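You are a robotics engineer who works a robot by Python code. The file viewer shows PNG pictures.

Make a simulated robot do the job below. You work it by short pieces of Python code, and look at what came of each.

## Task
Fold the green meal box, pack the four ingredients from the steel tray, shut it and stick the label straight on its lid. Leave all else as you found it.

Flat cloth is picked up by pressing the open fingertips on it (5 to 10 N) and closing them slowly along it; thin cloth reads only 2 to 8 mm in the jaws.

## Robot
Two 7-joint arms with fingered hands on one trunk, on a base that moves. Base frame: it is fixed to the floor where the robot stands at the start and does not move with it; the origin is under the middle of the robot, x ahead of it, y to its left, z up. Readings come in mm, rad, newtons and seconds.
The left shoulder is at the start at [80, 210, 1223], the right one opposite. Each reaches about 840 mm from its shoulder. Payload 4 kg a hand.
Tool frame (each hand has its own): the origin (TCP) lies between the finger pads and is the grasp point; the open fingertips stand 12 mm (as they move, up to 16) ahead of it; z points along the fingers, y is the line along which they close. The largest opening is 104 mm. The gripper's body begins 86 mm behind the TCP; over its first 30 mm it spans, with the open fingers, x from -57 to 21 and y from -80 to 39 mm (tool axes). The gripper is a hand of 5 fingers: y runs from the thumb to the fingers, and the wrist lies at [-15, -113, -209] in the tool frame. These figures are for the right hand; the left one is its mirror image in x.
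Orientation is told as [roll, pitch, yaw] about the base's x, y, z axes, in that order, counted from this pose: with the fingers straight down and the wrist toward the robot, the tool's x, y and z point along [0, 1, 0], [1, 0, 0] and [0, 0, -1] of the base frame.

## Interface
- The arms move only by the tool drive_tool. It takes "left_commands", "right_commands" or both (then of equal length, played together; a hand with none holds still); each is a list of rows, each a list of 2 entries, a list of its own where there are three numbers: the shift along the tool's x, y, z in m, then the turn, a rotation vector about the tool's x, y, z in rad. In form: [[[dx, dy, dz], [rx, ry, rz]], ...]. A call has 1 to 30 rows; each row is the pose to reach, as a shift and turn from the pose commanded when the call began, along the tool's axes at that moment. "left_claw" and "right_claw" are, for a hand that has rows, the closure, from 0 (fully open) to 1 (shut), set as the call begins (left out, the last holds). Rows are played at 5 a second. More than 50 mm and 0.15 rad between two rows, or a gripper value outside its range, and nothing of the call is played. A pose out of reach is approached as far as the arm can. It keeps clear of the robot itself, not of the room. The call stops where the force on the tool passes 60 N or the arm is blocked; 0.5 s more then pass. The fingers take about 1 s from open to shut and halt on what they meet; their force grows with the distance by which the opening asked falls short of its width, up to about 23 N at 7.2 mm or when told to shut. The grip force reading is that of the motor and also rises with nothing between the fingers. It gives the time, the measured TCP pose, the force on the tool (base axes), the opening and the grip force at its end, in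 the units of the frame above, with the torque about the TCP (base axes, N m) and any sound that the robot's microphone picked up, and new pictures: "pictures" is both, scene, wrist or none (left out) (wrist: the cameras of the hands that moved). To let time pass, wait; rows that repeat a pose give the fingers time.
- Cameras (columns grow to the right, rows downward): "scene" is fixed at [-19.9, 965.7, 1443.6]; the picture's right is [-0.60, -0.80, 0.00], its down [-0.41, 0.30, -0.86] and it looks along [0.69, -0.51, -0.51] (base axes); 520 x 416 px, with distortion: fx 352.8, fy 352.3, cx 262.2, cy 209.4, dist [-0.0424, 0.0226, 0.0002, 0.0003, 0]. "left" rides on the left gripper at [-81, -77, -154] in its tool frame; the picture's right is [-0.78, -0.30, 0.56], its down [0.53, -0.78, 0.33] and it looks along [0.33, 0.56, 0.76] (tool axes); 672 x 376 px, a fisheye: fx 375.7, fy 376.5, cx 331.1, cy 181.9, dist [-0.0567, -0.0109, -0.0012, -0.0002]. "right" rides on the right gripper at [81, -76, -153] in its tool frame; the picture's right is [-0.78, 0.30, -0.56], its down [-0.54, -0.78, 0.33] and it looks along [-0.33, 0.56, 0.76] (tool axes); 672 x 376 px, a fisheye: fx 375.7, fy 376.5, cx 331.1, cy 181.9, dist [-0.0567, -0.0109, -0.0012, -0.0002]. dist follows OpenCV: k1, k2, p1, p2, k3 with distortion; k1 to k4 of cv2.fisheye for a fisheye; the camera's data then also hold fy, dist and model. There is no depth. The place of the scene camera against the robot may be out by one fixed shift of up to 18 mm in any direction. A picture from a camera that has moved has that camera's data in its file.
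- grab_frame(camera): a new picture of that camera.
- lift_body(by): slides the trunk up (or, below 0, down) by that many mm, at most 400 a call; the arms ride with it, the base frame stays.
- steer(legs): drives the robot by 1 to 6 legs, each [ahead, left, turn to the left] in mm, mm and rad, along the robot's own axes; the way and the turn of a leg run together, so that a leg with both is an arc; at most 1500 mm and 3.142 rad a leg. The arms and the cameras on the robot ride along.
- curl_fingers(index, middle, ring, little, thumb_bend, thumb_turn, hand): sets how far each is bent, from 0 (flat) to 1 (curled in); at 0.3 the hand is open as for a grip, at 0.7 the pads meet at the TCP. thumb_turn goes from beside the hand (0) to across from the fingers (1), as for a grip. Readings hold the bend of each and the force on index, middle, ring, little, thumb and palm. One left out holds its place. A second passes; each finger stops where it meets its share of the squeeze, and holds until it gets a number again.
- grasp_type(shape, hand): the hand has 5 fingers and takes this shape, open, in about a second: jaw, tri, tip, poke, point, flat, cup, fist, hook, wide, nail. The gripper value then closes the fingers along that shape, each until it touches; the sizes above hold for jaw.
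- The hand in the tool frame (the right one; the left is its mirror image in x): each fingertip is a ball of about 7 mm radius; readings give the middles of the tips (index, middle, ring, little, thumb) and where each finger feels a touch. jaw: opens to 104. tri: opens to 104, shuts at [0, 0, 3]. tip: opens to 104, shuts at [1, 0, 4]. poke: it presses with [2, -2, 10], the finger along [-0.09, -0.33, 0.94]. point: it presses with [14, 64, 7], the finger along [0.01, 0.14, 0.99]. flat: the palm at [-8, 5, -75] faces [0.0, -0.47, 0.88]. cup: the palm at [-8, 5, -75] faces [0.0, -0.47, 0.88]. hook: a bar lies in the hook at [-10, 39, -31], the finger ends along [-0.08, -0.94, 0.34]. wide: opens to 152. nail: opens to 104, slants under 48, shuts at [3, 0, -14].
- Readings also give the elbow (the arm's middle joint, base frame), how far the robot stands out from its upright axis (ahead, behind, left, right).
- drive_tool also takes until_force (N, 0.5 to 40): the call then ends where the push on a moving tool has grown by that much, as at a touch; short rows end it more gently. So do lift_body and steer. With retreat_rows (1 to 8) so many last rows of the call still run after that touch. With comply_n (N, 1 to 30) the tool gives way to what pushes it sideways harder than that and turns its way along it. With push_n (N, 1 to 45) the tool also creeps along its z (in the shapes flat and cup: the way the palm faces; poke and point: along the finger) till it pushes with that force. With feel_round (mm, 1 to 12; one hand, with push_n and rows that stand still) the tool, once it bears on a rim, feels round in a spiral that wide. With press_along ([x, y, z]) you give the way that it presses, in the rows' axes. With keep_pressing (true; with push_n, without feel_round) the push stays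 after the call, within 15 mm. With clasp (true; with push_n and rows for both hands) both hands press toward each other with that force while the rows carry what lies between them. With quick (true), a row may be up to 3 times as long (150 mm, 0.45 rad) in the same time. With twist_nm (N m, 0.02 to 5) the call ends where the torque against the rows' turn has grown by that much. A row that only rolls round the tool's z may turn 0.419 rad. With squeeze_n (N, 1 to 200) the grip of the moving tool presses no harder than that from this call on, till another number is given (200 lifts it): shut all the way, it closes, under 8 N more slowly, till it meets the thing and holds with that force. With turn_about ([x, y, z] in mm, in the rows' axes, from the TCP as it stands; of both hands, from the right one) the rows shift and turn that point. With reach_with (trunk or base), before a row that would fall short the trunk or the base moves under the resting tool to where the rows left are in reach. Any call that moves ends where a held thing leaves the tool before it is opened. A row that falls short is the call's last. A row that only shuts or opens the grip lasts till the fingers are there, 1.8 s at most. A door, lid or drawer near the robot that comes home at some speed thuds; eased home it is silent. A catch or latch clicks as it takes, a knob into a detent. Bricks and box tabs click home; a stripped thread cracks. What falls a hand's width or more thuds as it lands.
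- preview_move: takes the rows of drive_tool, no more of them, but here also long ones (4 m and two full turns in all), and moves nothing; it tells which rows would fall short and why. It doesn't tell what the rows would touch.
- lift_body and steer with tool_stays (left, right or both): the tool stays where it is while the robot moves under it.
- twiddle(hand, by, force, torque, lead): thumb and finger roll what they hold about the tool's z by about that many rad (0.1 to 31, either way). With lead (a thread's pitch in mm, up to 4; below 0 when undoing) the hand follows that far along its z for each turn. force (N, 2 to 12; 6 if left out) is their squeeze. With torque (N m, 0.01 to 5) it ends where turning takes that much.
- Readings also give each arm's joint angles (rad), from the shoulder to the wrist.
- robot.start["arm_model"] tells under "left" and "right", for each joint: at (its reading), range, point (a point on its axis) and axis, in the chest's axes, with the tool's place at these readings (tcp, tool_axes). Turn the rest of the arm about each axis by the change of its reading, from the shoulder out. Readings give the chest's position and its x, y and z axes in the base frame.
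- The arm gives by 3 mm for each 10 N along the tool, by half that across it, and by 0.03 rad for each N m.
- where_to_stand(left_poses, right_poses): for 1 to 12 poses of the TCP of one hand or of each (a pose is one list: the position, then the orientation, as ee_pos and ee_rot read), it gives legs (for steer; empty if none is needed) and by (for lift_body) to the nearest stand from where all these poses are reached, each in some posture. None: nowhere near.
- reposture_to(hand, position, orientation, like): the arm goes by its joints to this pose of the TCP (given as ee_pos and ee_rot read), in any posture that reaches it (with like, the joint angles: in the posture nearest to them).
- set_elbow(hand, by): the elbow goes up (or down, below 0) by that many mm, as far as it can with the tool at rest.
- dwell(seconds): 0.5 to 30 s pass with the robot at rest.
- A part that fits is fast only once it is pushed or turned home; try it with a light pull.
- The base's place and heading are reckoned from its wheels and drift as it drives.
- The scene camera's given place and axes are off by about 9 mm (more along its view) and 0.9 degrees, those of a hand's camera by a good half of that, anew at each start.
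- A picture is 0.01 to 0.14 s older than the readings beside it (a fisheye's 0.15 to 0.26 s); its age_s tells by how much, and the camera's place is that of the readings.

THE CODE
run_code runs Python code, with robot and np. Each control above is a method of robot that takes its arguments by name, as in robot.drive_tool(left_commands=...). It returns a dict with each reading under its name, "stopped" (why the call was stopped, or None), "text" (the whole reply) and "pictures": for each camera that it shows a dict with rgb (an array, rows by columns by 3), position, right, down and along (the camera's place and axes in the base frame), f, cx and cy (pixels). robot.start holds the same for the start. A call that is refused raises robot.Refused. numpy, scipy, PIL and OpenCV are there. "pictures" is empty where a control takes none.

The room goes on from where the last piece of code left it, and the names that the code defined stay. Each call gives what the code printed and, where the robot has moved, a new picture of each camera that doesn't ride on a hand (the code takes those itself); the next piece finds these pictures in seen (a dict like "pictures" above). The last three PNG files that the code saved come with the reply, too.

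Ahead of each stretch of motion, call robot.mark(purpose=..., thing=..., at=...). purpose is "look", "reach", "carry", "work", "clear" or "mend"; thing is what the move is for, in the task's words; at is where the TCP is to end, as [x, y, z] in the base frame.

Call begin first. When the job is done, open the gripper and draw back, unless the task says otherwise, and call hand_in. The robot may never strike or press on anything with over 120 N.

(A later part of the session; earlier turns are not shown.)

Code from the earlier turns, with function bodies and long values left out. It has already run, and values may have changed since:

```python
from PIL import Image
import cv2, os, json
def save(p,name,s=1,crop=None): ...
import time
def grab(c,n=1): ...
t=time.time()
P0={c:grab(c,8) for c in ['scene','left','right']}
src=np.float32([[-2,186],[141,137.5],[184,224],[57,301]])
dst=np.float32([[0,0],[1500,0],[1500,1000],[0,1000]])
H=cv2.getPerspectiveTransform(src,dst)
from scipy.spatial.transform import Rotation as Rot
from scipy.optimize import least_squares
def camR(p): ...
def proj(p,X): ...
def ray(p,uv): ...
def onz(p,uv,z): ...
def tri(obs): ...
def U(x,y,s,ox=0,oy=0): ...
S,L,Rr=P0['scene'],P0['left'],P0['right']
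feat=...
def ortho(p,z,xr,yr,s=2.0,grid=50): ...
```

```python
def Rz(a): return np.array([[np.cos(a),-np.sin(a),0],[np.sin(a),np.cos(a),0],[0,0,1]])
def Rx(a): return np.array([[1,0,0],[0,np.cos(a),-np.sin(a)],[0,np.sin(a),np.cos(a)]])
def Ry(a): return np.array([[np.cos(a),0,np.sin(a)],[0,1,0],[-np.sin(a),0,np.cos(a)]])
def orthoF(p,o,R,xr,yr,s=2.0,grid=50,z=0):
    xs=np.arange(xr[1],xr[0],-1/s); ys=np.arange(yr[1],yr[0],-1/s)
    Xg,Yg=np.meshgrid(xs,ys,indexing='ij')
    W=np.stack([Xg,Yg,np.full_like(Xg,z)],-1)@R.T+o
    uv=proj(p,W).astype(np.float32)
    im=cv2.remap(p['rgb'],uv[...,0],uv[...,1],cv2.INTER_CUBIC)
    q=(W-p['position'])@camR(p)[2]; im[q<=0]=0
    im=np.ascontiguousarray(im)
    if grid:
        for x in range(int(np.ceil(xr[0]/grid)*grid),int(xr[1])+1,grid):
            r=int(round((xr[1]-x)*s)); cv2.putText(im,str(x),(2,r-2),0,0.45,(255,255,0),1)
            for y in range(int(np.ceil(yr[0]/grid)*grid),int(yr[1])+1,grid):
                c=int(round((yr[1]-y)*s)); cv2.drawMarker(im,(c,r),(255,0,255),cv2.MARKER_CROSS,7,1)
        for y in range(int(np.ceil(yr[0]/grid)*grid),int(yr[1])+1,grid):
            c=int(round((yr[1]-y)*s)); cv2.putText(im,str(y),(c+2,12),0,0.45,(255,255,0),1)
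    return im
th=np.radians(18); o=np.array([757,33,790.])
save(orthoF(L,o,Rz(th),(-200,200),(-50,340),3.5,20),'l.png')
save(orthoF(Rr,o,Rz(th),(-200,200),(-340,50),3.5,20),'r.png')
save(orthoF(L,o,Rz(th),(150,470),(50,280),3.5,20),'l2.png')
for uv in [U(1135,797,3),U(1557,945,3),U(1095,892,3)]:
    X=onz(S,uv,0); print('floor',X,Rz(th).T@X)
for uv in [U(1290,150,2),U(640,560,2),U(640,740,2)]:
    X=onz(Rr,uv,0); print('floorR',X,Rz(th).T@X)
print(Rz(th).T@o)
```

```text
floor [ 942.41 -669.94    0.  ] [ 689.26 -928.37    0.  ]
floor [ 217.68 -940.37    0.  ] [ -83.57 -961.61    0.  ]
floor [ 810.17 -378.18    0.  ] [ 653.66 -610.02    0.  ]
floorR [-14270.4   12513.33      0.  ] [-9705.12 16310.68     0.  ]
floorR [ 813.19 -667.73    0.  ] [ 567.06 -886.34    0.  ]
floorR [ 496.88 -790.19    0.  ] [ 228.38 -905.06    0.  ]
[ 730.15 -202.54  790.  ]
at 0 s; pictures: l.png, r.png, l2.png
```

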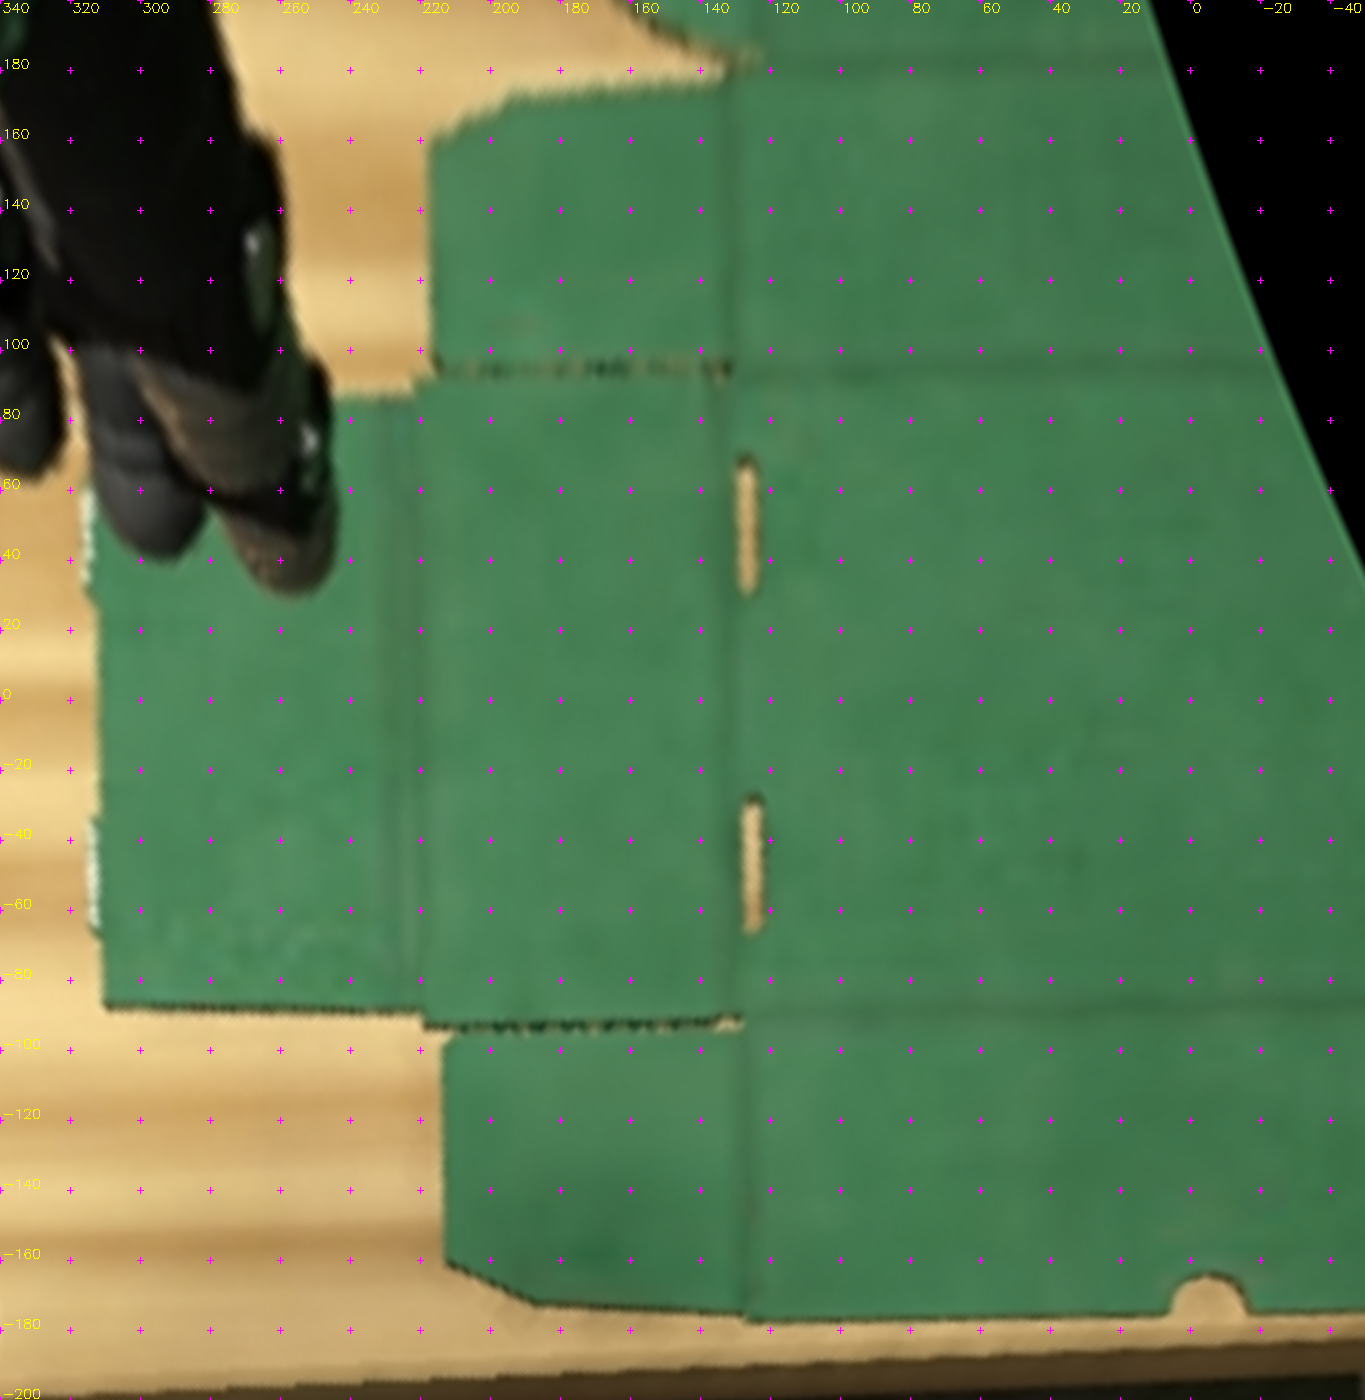

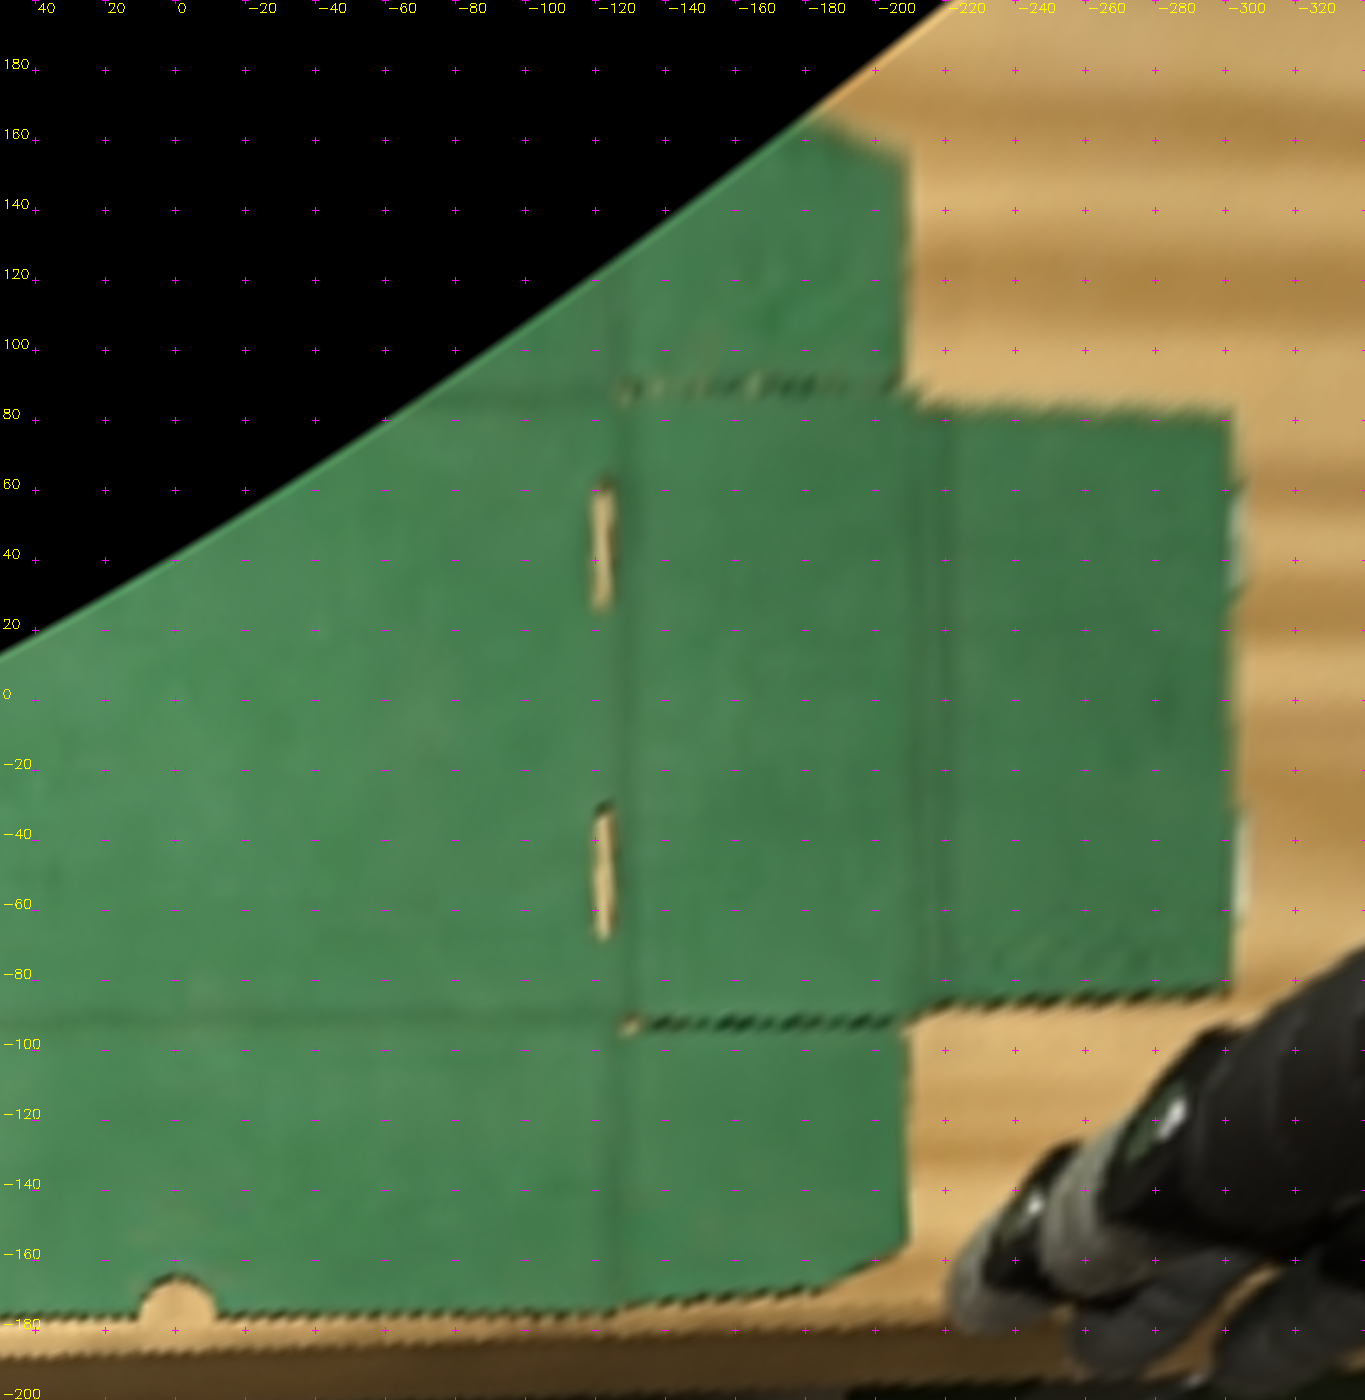

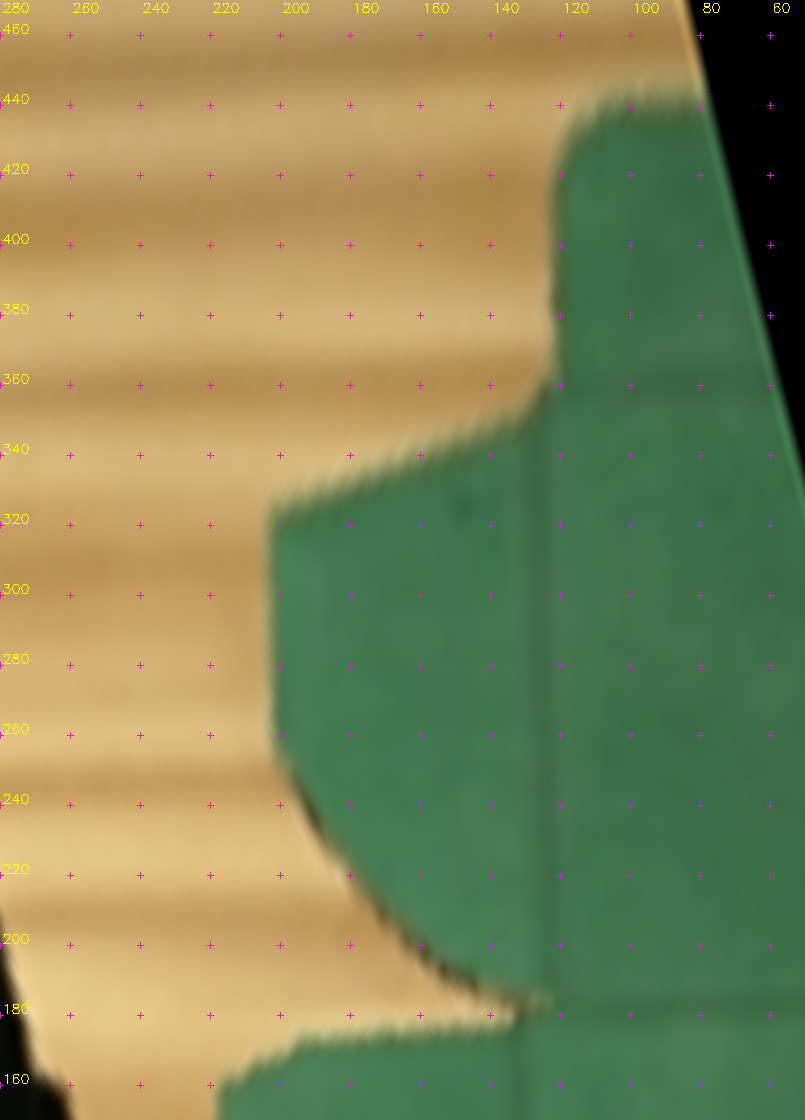

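```python
def fromO(p,c,r,xmax,ymax,s=3.5): return proj(p,o+Rz(th)@np.array([xmax-r/s,ymax-c/s,0]))
oL=lambda c,r: fromO(L,c,r,200,340); oR=lambda c,r: fromO(Rr,c,r,200,50); oL2=lambda c,r: fromO(L,c,r,470,280)
oS=lambda c,r: np.array(U(c,r,7,180,140))
# named points: (x param, sign, y param, sign)
par0=dict(xi=86,yi=306,xo=91,yo=216,xe1=159,ye=212,xe2=171,ye2=188,xf=176,yn=11,xs1=28,xs2=67,ys=124,xr=93,yr=128,xd=323,yd=202,xl=182,yl=126,xt=358,yt=121,zero=0)
obs=[('left','xi',-1,'yi',1,oL(104,1004)),('left','xo',-1,'yo',1,oL(424,1022)),('left','xe1',-1,'ye',1,oL(445,1261)),('left','xe2',-1,'ye2',1,oL(536,1301)),
('left','xf',-1,'yn',1,oL(1169,1314)),('left','xf',-1,'yn',-1,oL(1247,1311)),('left','xs1',-1,'ys',1,oL(753,796)),('left','xs2',-1,'ys',1,oL(753,934)),
('left','xs2',1,'ys',1,oL(747,455)),('left','xs1',1,'ys',1,oL(748,597)),('left','xe1',1,'ye',1,oL(430,136)),('left','xe2',1,'ye2',1,oL(513,95)),('left','xo',1,'yo',1,oL(414,378)),
('left','xr',-1,'yr',1,oL(742,1022)),('left','xr',1,'yr',1,oL(733,368)),('left','xf',-1,'yr',1,oL(748,1318)),
('left','xd',1,'yd',1,oL2(269,511)),('left','xl',1,'yl',1,oL2(540,1003)),('left','xt',1,'yt',1,oL2(556,385)),
('right','xf',-1,'yn',1,oR(139,1319)),('right','xf',-1,'yn',-1,oR(216,1317)),('right','xs1',-1,'ys',-1,oR(604,803)),('right','xs2',-1,'ys',-1,oR(603,941)),
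('right','xs2',1,'ys',-1,oR(603,478)),('right','xs1',1,'ys',-1,oR(602,612)),('right','xi',-1,'yi',-1,oR(1233,988)),('right','xi',1,'yi',-1,oR(1233,409)),
('right','xe1',-1,'ye',-1,oR(909,1243)),('right','xe2',-1,'ye2',-1,oR(826,1286)),('right','xe1',1,'ye',-1,oR(908,158)),('right','xr',-1,'yr',-1,oR(620,1025)),('right','xr',1,'yr',-1,oR(619,388)),
('right','xi',-1,'yi',1,np.array(U(42,10,2))),('right','xe1',-1,'ye',1,np.array(U(85,118,2))),('right','xr',-1,'yr',1,np.array(U(226,69,2))),('right','xs2',-1,'ys',1,np.array(U(249,45,2))),('right','xs1',-1,'ys',1,np.array(U(268,9,2))),
('scene','xi',-1,'yi',1,oS(953,682)),('scene','xi',1,'yi',1,oS(642,570)),('scene','xe1',-1,'ye',1,oS(1187,634)),('scene','xr',-1,'yr',1,oS(1127,517)),('scene','xe1',1,'ye',1,oS(624,446)),
('scene','xd',1,'yd',1,oS(399,354)),('scene','xl',1,'yl',1,oS(683,366)),('scene','xl',1,'yl',-1,oS(886,214)),('scene','xd',1,'yd',-1,oS(745,125)),('scene','xt',1,'yt',1,oS(436,289)),
('scene','xi',1,'yi',-1,oS(1140,149)),('scene','xi',-1,'yi',-1,oS(1388,206)),('scene','xr',1,'yr',-1,oS(1014,243)),('scene','xr',-1,'yr',-1,oS(1303,320)),('scene','xe1',1,'ye',-1,oS(975,171))]
def adj(p,d):
    # d: shift (3, camera axes, mm) and turn (3, camera axes, rad)
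    R=camR(p); q=dict(p); q['position']=p['position']+np.array(d[:3])@R
    R2=Rot.from_rotvec(d[3:6]).as_matrix().T@R
    q['right'],q['down'],q['along']=R2; return q
names=list(par0)
def unpack(v):
    return dict(zip(names,v[:len(names)])),v[len(names):len(names)+4],{c:v[len(names)+4+6*i:len(names)+10+6*i] for i,c in enumerate(['left','right','scene'])}
def res(v):
    pr,b,cd=unpack(v); r=[]
    cams={c:adj(P0[c],cd[c]) for c in cd}
    for c,xa,sx,ya,sy,uv in obs:
        X=b[:3]+Rz(b[3])@np.array([sx*pr[xa],sy*pr[ya],0]); r+=list((proj(cams[c],X)-uv)/0.5)
    for c in cd:
        r+=list(cd[c][:3]/(12 if c=='scene' else 3))+list(cd[c][3:]/np.radians(0.55 if c=='scene' else 0.32))
    r.append(pr['zero'])
    return np.array(r)
v0=np.r_[list(par0.values()),o,th,np.zeros(18)]
sol=least_squares(res,v0,x_scale='jac'); pr,b,cd=unpack(sol.x)
cov=np.linalg.inv(sol.jac.T@sol.jac); print({k:round(v,1) for k,v in pr.items()}); print(b,np.degrees(b[3]),np.sqrt(np.diag(cov))[len(names):len(names)+4])
for c in cd: print(c,cd[c][:3],np.degrees(cd[c][3:]))
print(np.sqrt(np.mean(sol.fun**2)),np.abs(sol.fun).max())
```

```text
{'xi': np.float64(80.8), 'yi': np.float64(298.2), 'xo': np.float64(87.6), 'yo': np.float64(211.5), 'xe1': np.float64(152.6), 'ye': np.float64(206.2), 'xe2': np.float64(163.9), 'ye2': np.float64(182.7), 'xf': np.float64(170.3), 'yn': np.float64(10.8), 'xs1': np.float64(27.2), 'xs2': np.float64(64.8), 'ys': np.float64(121.2), 'xr': np.float64(89.1), 'yr': np.float64(125.2), 'xd': np.float64(309.3), 'yd': np.float64(189.6), 'xl': np.float64(172.1), 'yl': np.float64(118.4), 'xt': np.float64(340.6), 'yt': np.float64(111.5), 'zero': np.float64(0.0)}
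[745.38  35.81 799.92   0.33] 18.79104091367425 [4.61 2.64 4.71 0.  ]
left [3.72 0.72 6.64] [0.04 0.02 0.19]
right [ 3.41 -1.75 -6.93] [ 0.05 -0.46 -0.28]
scene [ 9.55  7.45 -0.43] [-0.81  0.68  0.51]
0.7210144962678622 2.3097301124057146
at 0 s; pictures: none, as the robot has not moved
```

```python
AM=robot.start['arm_model']
R0=np.array([[0,1,0],[1,0,0],[0,0,-1.]]).T
def rpy2R(r): return Rot.from_euler('xyz',r).as_matrix()@R0
def R2rpy(R): return Rot.from_matrix(R@R0.T).as_euler('xyz')
def rod(a,t):
    K=np.array([[0,-a[2],a[1]],[a[2],0,-a[0]],[-a[1],a[0],0]]); return np.eye(3)+np.sin(t)*K+(1-np.cos(t))*K@K
AMn={h:dict(at=np.array(AM[h]['at']),rg=np.array(AM[h]['range']),pt=np.array(AM[h]['point']),ax=np.array([np.array(a)/np.linalg.norm(a) for a in AM[h]['axis']]),tcp=np.array(AM[h]['tcp']),R=np.array(AM[h]['tool_axes']).T) for h in AM}
def fk(h,q):
    m=AMn[h]; R=np.eye(3); t=np.zeros(3); pts=[];axs=[]
    for i in range(7):
        pts.append(R@m['pt'][i]+t); axs.append(R@m['ax'][i])
        Ri=rod(m['ax'][i],q[i]-m['at'][i]); t=t+R@(m['pt'][i]-Ri@m['pt'][i]); R=R@Ri
    return R@m['tcp']+t,R@m['R'],np.array(pts),np.array(axs)
def ik(h,p,R,q0=None,it=120,null=0.15):
    m=AMn[h]; q=np.array(m['at'] if q0 is None else q0,float); lo,hi=m['rg'].T; mid=(lo+hi)/2; half=(hi-lo)/2
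    for k in range(it):
        pp,RR,pts,axs=fk(h,q)
        e=np.r_[(p-pp)/300,Rot.from_matrix(R@RR.T).as_rotvec()]
        J=np.r_[np.cross(axs,pp-pts).T/300,axs.T]
        w=np.ones(7)
        for _ in range(2):
            Jw=J*w; Ji=Jw.T@np.linalg.inv(Jw@Jw.T+1e-3*np.eye(6))
            dq=w*(Ji@e)
            if k<it-15: dq+=w*((np.eye(7)-Ji@Jw)@(-null*((q-mid)/half)**3*half*w))
            bad=((q>=hi-0.021)&(dq>0))|((q<=lo+0.021)&(dq<0))
            if not bad.any(): break
            w[bad]=0
        n=np.abs(dq).max(); dq*=min(1,0.25/max(n,1e-9))
        q=np.clip(q+dq,lo+0.02,hi-0.02)
        if np.abs(e).max()<2e-4 and n<2e-3: break
    pp,RR,pts,axs=fk(h,q)
    return q,np.linalg.norm(p-pp),np.linalg.norm(Rot.from_matrix(R@RR.T).as_rotvec()),pts
def D2R(r,p,y): return rpy2R(np.radians([r,p,y]))
tests={'hold':((0,-30,10),(0,0,30)),'front':((-190,-60,0),(0,-20,45)),'front0':((-190,-100,0),(0,0,0)),'front90':((-190,-60,0),(0,-20,80)),'backear90':((130,-190,10),(0,0,90)),'backear45':((130,-190,10),(0,0,45)),'backear-30':((130,-190,10),(0,0,-30)),
'side':((0,-280,10),(0,0,90)),'side_p':((0,-280,10),(0,-30,90)),'inner':((0,-120,40),(0,0,90)),'innerup':((0,-120,170),(0,0,90)),'dust':((100,-160,200),(0,-45,45)),'tuck':((90,-30,340),(0,-30,20))}
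for D,Hs in [(470,423),(470,330),(520,423),(520,330)]:
    print('D',D,'shoulder over table',Hs)
    for k,(p,r) in tests.items():
        q,ep,er,pts=ik('right',np.array(p)+[D,0,-Hs],D2R(*r))
        print('  %-11s'%k,q,'err %.0f %.2f'%(ep,er),'elbow',(pts[3]+[0,0,Hs]).round(0))
# shelf and base
print(tri([(adj(L,cd['left']),U(1230,268,2)),(adj(Rr,cd['right']),U(492,512,2)),(adj(S,cd['scene']),U(1097,892,3))]))
X=tri([(adj(L,cd['left']),U(1245,175,2)),(adj(Rr,cd['right']),U(560,472,2)),(adj(S,cd['scene']),U(1120,770,3))]);print(X,Rz(b[3]).T@(X[0]-b[:3]))
print(tri([(adj(L,cd['left']),U(1285,622,2)),(adj(S,cd['scene']),U(1315,1070,3))]))
```

```text
D 470 shoulder over table 423
  hold        [-0.16  0.19 -0.22  1.64  0.13 -1.18 -0.14] err 0 0.00 elbow [ 115. -209.  125.]
  front       [-0.52 -0.72  0.13  2.04  0.83 -0.49 -0.9 ] err 0 0.00 elbow [-107. -314.  210.]
  front0      [-0.24 -0.58 -0.33  2.15 -0.53 -1.04  0.6 ] err 0 0.00 elbow [ -96. -259.  182.]
  front90     [-0.72 -0.41  0.58  1.86  1.2  -1.26 -1.43] err 0 0.00 elbow [ -32. -291.  155.]
  backear90   [ 0.26  1.05 -0.5   0.36  1.08 -1.47 -1.76] err 0 0.00 elbow [ 318. -285.  259.]
  backear45   [ 0.49  0.7  -0.65  1.03  0.86 -1.15 -0.81] err 0 0.00 elbow [ 233. -307.  185.]
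  backear-30  [-0.44  0.54  0.47  1.22 -0.57 -1.16  0.57] err 0 0.00 elbow [ 200. -142.  157.]
  side        [ 0.95  0.8  -1.07  1.1   1.33 -1.59 -1.62] err 0 0.00 elbow [ 185. -390.  208.]
  side_p      [ 0.75  0.81 -0.58  0.52  1.45 -1.86 -2.04] err 0 0.00 elbow [ 220. -359.  205.]
  inner       [ 0.72  0.74 -1.12  1.35  1.26 -1.45 -1.2 ] err 0 0.00 elbow [ 214. -352.  196.]
  innerup     [ 0.73  1.06 -1.14  1.5   1.53 -1.54 -0.93] err 0 0.00 elbow [ 257. -395.  269.]
  dust        [ 0.5   0.38 -0.21  1.58  1.31 -1.17 -1.08] err 0 0.00 elbow [ 158. -259.  138.]
  tuck        [ 0.17  0.86 -0.6   1.9   0.25 -1.43  0.35] err 0 0.00 elbow [ 289. -258.  215.]
D 470 shoulder over table 330
  hold        [ 0.07  0.37 -0.52  1.81  0.21 -1.48  0.  ] err 0 0.00 elbow [ 170. -227.   45.]
  front       [-0.38 -0.71  0.11  2.35  0.65 -0.8  -0.71] err 0 0.00 elbow [-119. -286.  116.]
  front0      [ 0.08 -0.53 -0.66  2.41 -0.57 -1.35  0.36] err 0 0.00 elbow [ -88. -209.   79.]
  front90     [-0.85 -0.37  0.79  2.13  1.19 -1.45 -1.14] err 0 0.00 elbow [ -14. -293.   56.]
  backear90   [ 0.38  1.12 -0.71  0.64  1.27 -1.61 -1.52] err 0 0.00 elbow [ 317. -320.  186.]
  backear45   [ 0.6   0.88 -0.84  1.2   0.99 -1.28 -0.6 ] err 0 0.00 elbow [ 252. -348.  128.]
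  backear-30  [-0.65  0.76  0.81  1.38 -0.75 -1.3   0.31] err 0 0.00 elbow [225. -80. 103.]
  side        [ 1.01  0.98 -1.13  1.26  1.51 -1.67 -1.42] err 0 0.00 elbow [ 193. -426.  156.]
  side_p      [ 0.9   0.85 -0.75  0.86  1.67 -1.9  -1.73] err 0 0.00 elbow [ 200. -387.  121.]
  inner       [ 0.74  0.97 -1.16  1.48  1.45 -1.51 -0.99] err 0 0.00 elbow [ 245. -386.  153.]
  innerup     [ 0.69  1.27 -1.03  1.5   1.69 -1.63 -0.79] err 0 0.00 elbow [ 286. -403.  231.]
  dust        [ 0.63  0.58 -0.38  1.69  1.3  -1.18 -0.76] err 0 0.00 elbow [ 194. -305.   70.]
  tuck        [ 0.41  1.42 -0.9   1.81  0.68 -1.43  0.71] err 0 0.00 elbow [ 341. -343.  273.]
D 520 shoulder over table 423
  hold        [-0.14  0.34 -0.21  1.45  0.18 -1.15 -0.17] err 0 0.00 elbow [ 160. -203.  134.]
  front       [-0.43 -0.52  0.18  1.97  0.83 -0.67 -0.92] err 0 0.00 elbow [ -75. -277.  172.]
  front0      [-0.15 -0.4  -0.32  2.07 -0.41 -1.11  0.48] err 0 0.00 elbow [ -53. -236.  154.]
  front90     [-0.66 -0.19  0.66  1.74  1.1  -1.43 -1.45] err 0 0.00 elbow [  14. -244.  131.]
  backear90   [ 0.16  1.21 -0.04  0.05  0.68 -1.37 -1.89] err 19 0.05 elbow [ 347. -254.  299.]
  backear45   [ 0.31  0.86 -0.46  0.72  0.85 -1.1  -0.93] err 0 0.00 elbow [ 280. -284.  214.]
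  backear-30  [-0.34  0.71  0.42  0.96 -0.62 -1.07  0.61] err 0 0.00 elbow [ 246. -142.  184.]
  side        [ 0.73  0.89 -0.9   0.82  1.3  -1.58 -1.7 ] err 0 0.00 elbow [ 235. -372.  225.]
  side_p      [ 0.53  1.05  0.15  0.05  0.8  -1.81 -2.24] err 5 0.01 elbow [ 294. -335.  256.]
  inner       [ 0.53  0.83 -0.97  1.1   1.27 -1.45 -1.29] err 0 0.00 elbow [ 254. -332.  213.]
  innerup     [ 0.58  1.09 -1.02  1.26  1.5  -1.57 -1.04] err 0 0.00 elbow [ 287. -368.  277.]
  dust        [ 0.38  0.52 -0.11  1.37  1.3  -1.13 -1.14] err 0 0.00 elbow [ 200. -261.  154.]
  tuck        [ 0.15  0.92 -0.57  1.71  0.29 -1.31  0.3 ] err 0 0.00 elbow [ 302. -256.  229.]
D 520 shoulder over table 330
  hold        [ 0.18  0.55 -0.66  1.62  0.34 -1.4   0.05] err 0 0.00 elbow [ 217. -248.   67.]
  front       [-0.41 -0.47  0.22  2.26  0.66 -0.95 -0.66] err 0 0.00 elbow [ -64. -268.   71.]
  front0      [ 0.17 -0.27 -0.67  2.3  -0.42 -1.48  0.33] err 0 0.00 elbow [ -18. -206.   45.]
  front90     [-0.34 -0.06  0.44  1.99  1.03 -1.7  -1.22] err 0 0.00 elbow [  42. -214.   32.]
  backear90   [ 0.16  1.36 -0.05  0.05  0.68 -1.53 -1.79] err 4 0.01 elbow [ 362. -257.  248.]
  backear45   [ 0.43  0.98 -0.67  0.92  0.96 -1.25 -0.72] err 0 0.00 elbow [ 291. -320.  149.]
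  backear-30  [-0.5   0.87  0.7   1.14 -0.77 -1.23  0.38] err 0 0.00 elbow [264. -93. 125.]
  side        [ 0.81  1.03 -1.    1.01  1.46 -1.68 -1.5 ] err 0 0.00 elbow [ 239. -404.  168.]
  side_p      [ 0.68  0.98 -0.51  0.54  1.52 -1.91 -1.85] err 0 0.00 elbow [ 258. -368.  149.]
  inner       [ 0.58  1.01 -1.03  1.24  1.43 -1.53 -1.1 ] err 0 0.00 elbow [ 277. -361.  163.]
  innerup     [ 0.56  1.29 -0.96  1.26  1.63 -1.67 -0.91] err 0 0.00 elbow [ 311. -375.  237.]
  dust        [ 0.5   0.7  -0.3   1.48  1.29 -1.14 -0.84] err 0 0.00 elbow [ 230. -301.   88.]
  tuck        [ 0.33  1.37 -0.82  1.62  0.62 -1.35  0.55] err 0 0.00 elbow [ 348. -317.  257.]
(array([ 758.15, -374.78,  -16.83]), [1.6, 1.2, 0.5])
(array([ 750.52, -356.45,  290.94]), [4.8, 2.6, 2.3]) [-121.48 -373.01 -508.98]
(array([252.36, -99.5 , 236.53]), [15.6, 15.6])
at 0 s; pictures: none, as the robot has not moved
```

```python
def brief(r,hands=('left','right')):
    print('t',r['time_s'],'stopped',r['stopped'])
    for h in hands:
        if h+'_ee_pos' in r: print(' ',h,r[h+'_ee_pos'],np.degrees(r[h+'_ee_rot']).round(1),'F',r[h+'_force'],'open',r.get(h+'_opening'))
def leg_to(cur,tgt):
    dth=tgt[2]-cur[2]; d=Rz(-cur[2])[:2,:2]@(np.array(tgt[:2])-np.array(cur[:2]))
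    k=1 if abs(dth)<1e-6 else (dth/2)/np.sin(dth/2)
    v=Rz(-dth/2)[:2,:2]@d*k; return [float(v[0]),float(v[1]),float(dth)]
tgt=[b[0]-480*np.cos(b[3]),b[1]-480*np.sin(b[3]),b[3]]
lg=leg_to(robot.start['robot x, y, heading'],tgt); print(tgt,lg)
robot.mark(purpose='reach',thing='green meal box',at=[680,230,998])
r=robot.steer(legs=[lg]); print(r['text'])
last=r
P1={c:grab(c,4) for c in ['scene','left','right']}
save(P1['left'],'l.png',2); save(P1['right'],'r.png',2)
```

```text
[np.float64(290.9634985060277), np.float64(-118.80616256035339), np.float64(0.32796553382057925)] [268.47319232326936, -162.7232735307357, 0.32596553382057925]
time_s: 2.7
left_ee_pos: [682.2, 220.8, 998.4]
left_ee_rot: [-0.002, 0.003, 0.318]
left_force: [-0.2, -0.3, 0.3]
left_wrist_torque: [0.0, -0.02, -0.01]
left_opening: 103.8
left_grasp_force: 0.0
left_shape: jaw
left_bend: [0.3, 0.3, 0.3, 0.3, 0.3, 0.97]
left_finger forces: [0.0, 0.1, 0.0, 0.1, 0.1, 0.0]
left_fingertips: [[-5.3, 58.4, 2.8], [10.4, 59.6, 3.3], [27.8, 59.3, -0.2], [42.7, 56.5, -18.9], [-0.1, -59.5, 1.7]]
left_joint angles: [0.049, 0.508, -0.03, 2.03, 0.028, -1.892, -0.002]
left_elbow: [424.1, 150.7, 950.9]
right_ee_pos: [750.4, -119.7, 1009.9]
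right_ee_rot: [-0.001, 0.001, 0.319]
right_force: [0.5, 0.1, 0.3]
right_wrist_torque: [0.0, -0.01, -0.03]
right_opening: 103.8
right_grasp_force: 0.1
right_shape: jaw
right_bend: [0.3, 0.3, 0.3, 0.3, 0.3, 0.97]
right_finger forces: [0.1, 0.0, 0.0, 0.0, 0.0, 0.0]
right_fingertips: [[6.2, 58.5, 3.1], [-10.9, 59.0, 4.4], [-27.5, 58.9, 0.3], [-43.3, 57.5, -18.4], [-0.3, -59.3, 2.8]]
right_joint angles: [-0.101, 0.48, -0.129, 2.168, -0.091, -2.011, 0.169]
right_elbow: [545.7, -248.0, 946.5]
trunk travel left (down, up): [-598.0, 242.0]
robot x, y, heading: [293.0, -120.3, 0.324]
stands out: [554.0, 270.0, 278.0, 281.0]
chest position: [294.5, -120.3, 1222.7]
chest axes: [[0.9499, 0.3126, -0.0021], [-0.3126, 0.9499, -0.0002], [0.002, 0.0008, 1.0]]
at 3 s; pictures: scene, l.png, r.png
```

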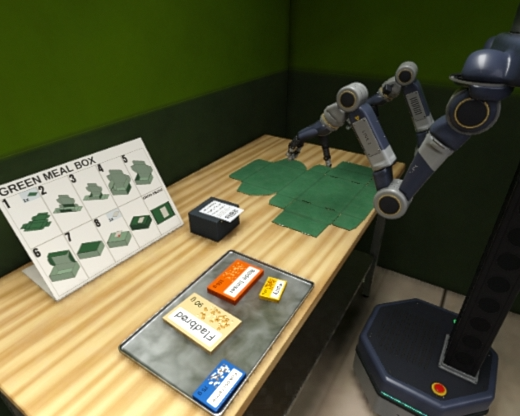

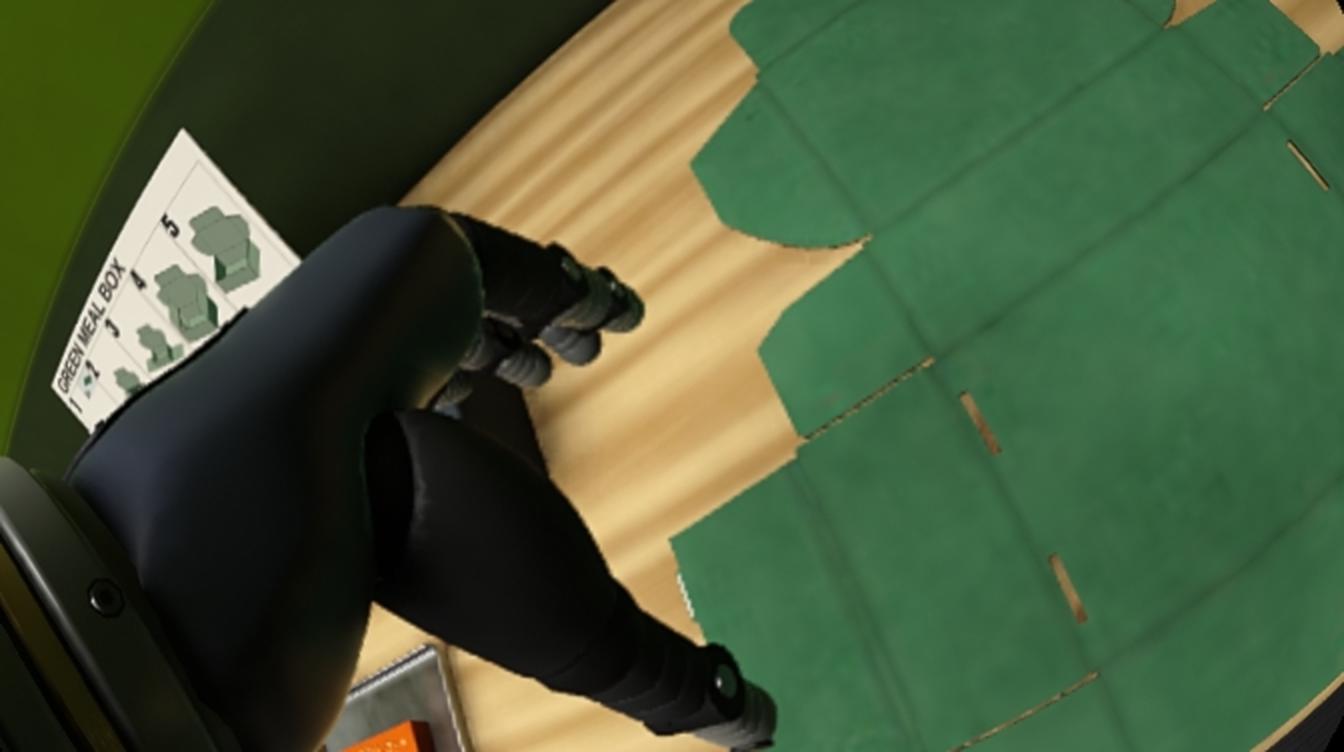

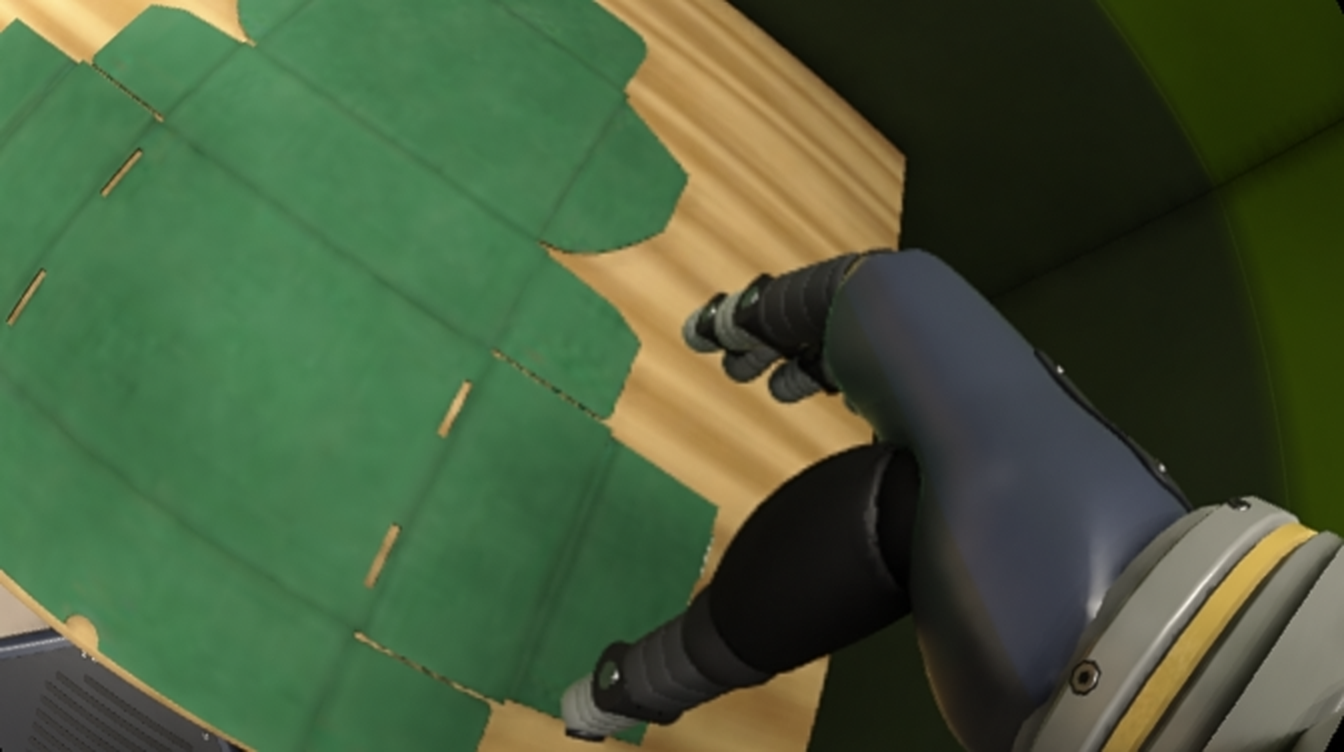

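```python
from scipy.ndimage import map_coordinates
SP=dict(xf=170.3,yr=125.2,xe2=164,ye2=182.7,xe1=152.6,ye=206.2,xc=90.5,xo=87,yo=211.5,xi=82,yi=298,xs1=27.2,xs2=64.8,ys1=118.5,ys2=124,xk=168,xd=309,xd0=250,yd=190,xd1=333,yl=118,yt=112,xt=341,xt1=416,t=2.5)
def segs(s):
    # (a, b) with the board on the left of a->b for y>0; mirrored after
    h=[((-s['xf'],s['yr']),(-s['xf'],14)),((-s['xe2'],s['ye2']),(-s['xf'],s['yr'])),((-s['xe1'],s['ye']),(-s['xe2'],s['ye2'])),((-s['xc'],s['ye']),(-s['xe1'],s['ye'])),
       ((-s['xi'],s['yi']),(-s['xi'],s['yo']+4)),((-68,s['yi']),(-s['xi'],s['yi'])),((26,s['yi']),(-26,s['yi'])),((s['xi'],s['yi']),(68,s['yi'])),((s['xi'],s['yo']+4),(s['xi'],s['yi'])),
       ((s['xe1'],s['ye']),(s['xc'],s['ye'])),((s['xe2'],s['ye2']),(s['xe1'],s['ye'])),((s['xe2']+(s['xf']-s['xe2'])*0.6,s['ye2']+(s['yr']-s['ye2'])*0.6),(s['xe2'],s['ye2'])),
       ((s['xd'],s['yd']),(s['xd0'],s['yd'])),((s['xd1'],s['yl']+4),(s['xd'],s['yd'])),((s['xt1']-18,s['yt']),(s['xt']+5,s['yt'])),((s['xt1'],0),(s['xt1'],s['yt']-18))]
    out=[(np.array(a),np.array(b_)) for a,b_ in h]
    out+=[(np.array([b_[0],-b_[1]]),np.array([a[0],-a[1]])) for a,b_ in h]
    return out
def outline_samples(s,step=8):
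    out=[]
    for i,(a,b_) in enumerate(segs(SP)):
        n=max(1,int((np.linalg.norm(b_-a)-6)/step))
        for k in range(n): out.append((i,(3+(k+0.5)/n*(np.linalg.norm(b_-a)-6))/np.linalg.norm(b_-a)))
    return out
OS=outline_samples(SP)
def edge_pts(s,bp,cam,idx):
    sg=segs(s); A=np.array([sg[OS[j][0]][0] for j in idx]); Bq=np.array([sg[OS[j][0]][1] for j in idx]); f=np.array([OS[j][1] for j in idx])[:,None]
    p=A+(Bq-A)*f; d=(Bq-A)/np.linalg.norm(Bq-A,axis=1)[:,None]; n=np.c_[d[:,1],-d[:,0]]
    R=Rz(bp[3]); W=np.c_[p,np.zeros(len(p))]@R.T+bp[:3]; N=np.c_[n,np.zeros(len(p))]@R.T; Dd=np.c_[d,np.zeros(len(p))]@R.T
    vis=((cam['position']-W)*N).sum(1)>0
    W[:,2]-=np.where(vis,s['t'],0)
    uv=proj(cam,W); tn=proj(cam,W+Dd)-uv; tn/=np.linalg.norm(tn,axis=1)[:,None]; nn=np.c_[-tn[:,1],tn[:,0]]
    nn*=np.sign(((proj(cam,W+N)-uv)*nn).sum(1))[:,None]
    return uv,nn
def find_edges(cam,s,bp,w=5):
    idx=np.arange(len(OS)); uv,nn=edge_pts(s,bp,cam,idx); im=cam['rgb'].astype(float); Hh,Ww=im.shape[:2]; out=[]
    ts=np.arange(-w-2,w+2.01,0.25)
    for j in idx:
        q=uv[j]+ts[:,None]*nn[j]
        if q.min()<2 or q[:,0].max()>Ww-3 or q[:,1].max()>Hh-3: continue
        c=np.stack([map_coordinates(im[...,k],[q[:,1],q[:,0]],order=1) for k in range(3)],1)
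        gi,go=c[:4].mean(0),c[-4:].mean(0)
        if not(gi[1]>gi[0]+22 and go[0]>125 and go[0]>go[1]+8 and go[0]>go[2]+35): continue
        g=np.gradient(c[:,0]); k=np.argmax(g); lo,hi=max(k-4,0),min(k+5,len(ts)); ww=np.clip(g[lo:hi]-0.3*g[k],0,None)
        out.append((j,uv[j]+nn[j]*(ww@ts[lo:hi]/ww.sum()),nn[j]))
    return out
CD={c:np.array(cd[c]) for c in cd}
views=[('left',P0['left'],0),('right',P0['right'],0),('left',P1['left'],1),('right',P1['right'],1),('scene',P0['scene'],0)]
BP=[np.array(b),np.array(b)]
sn=list(SP); SPc=dict(SP)
for itn,w in enumerate([8,5,3,3]):
    E=[find_edges(adj(p,CD[c]),SPc,BP[g],w if c!='scene' else min(w,3)) for c,p,g in views]
    def unp(v):
        s=dict(zip(sn,v[:len(sn)])); k=len(sn); b0=v[k:k+4]; b1=b0+np.array([v[k+4],v[k+5],0,v[k+6]])
        return s,[b0,b1],{c:v[k+7+6*i:k+13+6*i] for i,c in enumerate(['left','right','scene'])}
    def rs(v):
        s,bb,cc=unp(v); r=[]
        for (c,p,g),e in zip(views,E):
            uv,_=edge_pts(s,bb[g],adj(p,cc[c]),[x[0] for x in e]); r+=list(((uv-np.array([x[1] for x in e]))*np.array([x[2] for x in e])).sum(1)/0.5)
        for c in cc: r+=list(cc[c][:3]/(12 if c=='scene' else 4))+list(cc[c][3:]/np.radians(0.55 if c=='scene' else 0.35))
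        r+=[(s[k]-SP[k])/(6 if k!='t' else 0.5) for k in sn]; d=bb[1]-bb[0]; r+=[d[0]/4,d[1]/4,d[3]/0.006]
        return np.array(r)
    v=np.r_[[SPc[k] for k in sn],BP[0],(BP[1]-BP[0])[[0,1,3]],CD['left'],CD['right'],CD['scene']]
    sol=least_squares(rs,v,x_scale='jac',loss='soft_l1',f_scale=1.5); SPc,BP,CD=unp(sol.x)
    print([len(e) for e in E],np.sqrt(np.mean(sol.fun**2)))
print({k:round(float(v),1) for k,v in SPc.items()}); print(BP,np.degrees([BP[0][3],BP[1][3]]))
cov=np.linalg.inv(sol.jac.T@sol.jac);print(np.sqrt(np.diag(cov))[len(sn):len(sn)+7])
for c in CD: print(c,CD[c][:3],np.degrees(CD[c][3:]))
def cal(p,c): return adj(p,CD[c])
save(orthoF(cal(P1['left'],'left'),BP[1][:3],Rz(BP[1][3]),(-190,430),(-200,320),2.4,20),'l.png')
save(orthoF(cal(P1['right'],'right'),BP[1][:3],Rz(BP[1][3]),(-190,430),(-320,200),2.4,20),'r.png')
```

```text
[64, 57, 44, 67, 129] 0.6176907966925239
[76, 78, 45, 70, 129] 0.624919385652252
[80, 88, 46, 71, 128] 0.6098514902834515
[80, 87, 46, 71, 129] 0.6201716326317614
{'xf': 169.7, 'yr': 117.1, 'xe2': 163.8, 'ye2': 182.0, 'xe1': 152.3, 'ye': 207.1, 'xc': 90.5, 'xo': 87.0, 'yo': 211.6, 'xi': 82.6, 'yi': 298.7, 'xs1': 27.2, 'xs2': 64.8, 'ys1': 118.5, 'ys2': 124.0, 'xk': 168.0, 'xd': 307.9, 'xd0': 250.0, 'yd': 190.8, 'xd1': 332.5, 'yl': 117.8, 'yt': 111.9, 'xt': 341.0, 'xt1': 418.0, 't': 3.1}
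[array([744.41,  35.37, 802.29,   0.33]), array([741.91,  33.68, 802.29,   0.33])] [18.69 18.65]
[4.44 3.88 5.31 0.   1.8  1.51 0.  ]
left [4.51 0.49 5.87] [ 0.08 -0.19  0.23]
right [  3.74  -3.28 -10.34] [-0.17 -0.28 -0.48]
scene [10.31 10.95  1.14] [-0.59  0.71  0.71]
at 3 s; pictures: l.png, r.png
```

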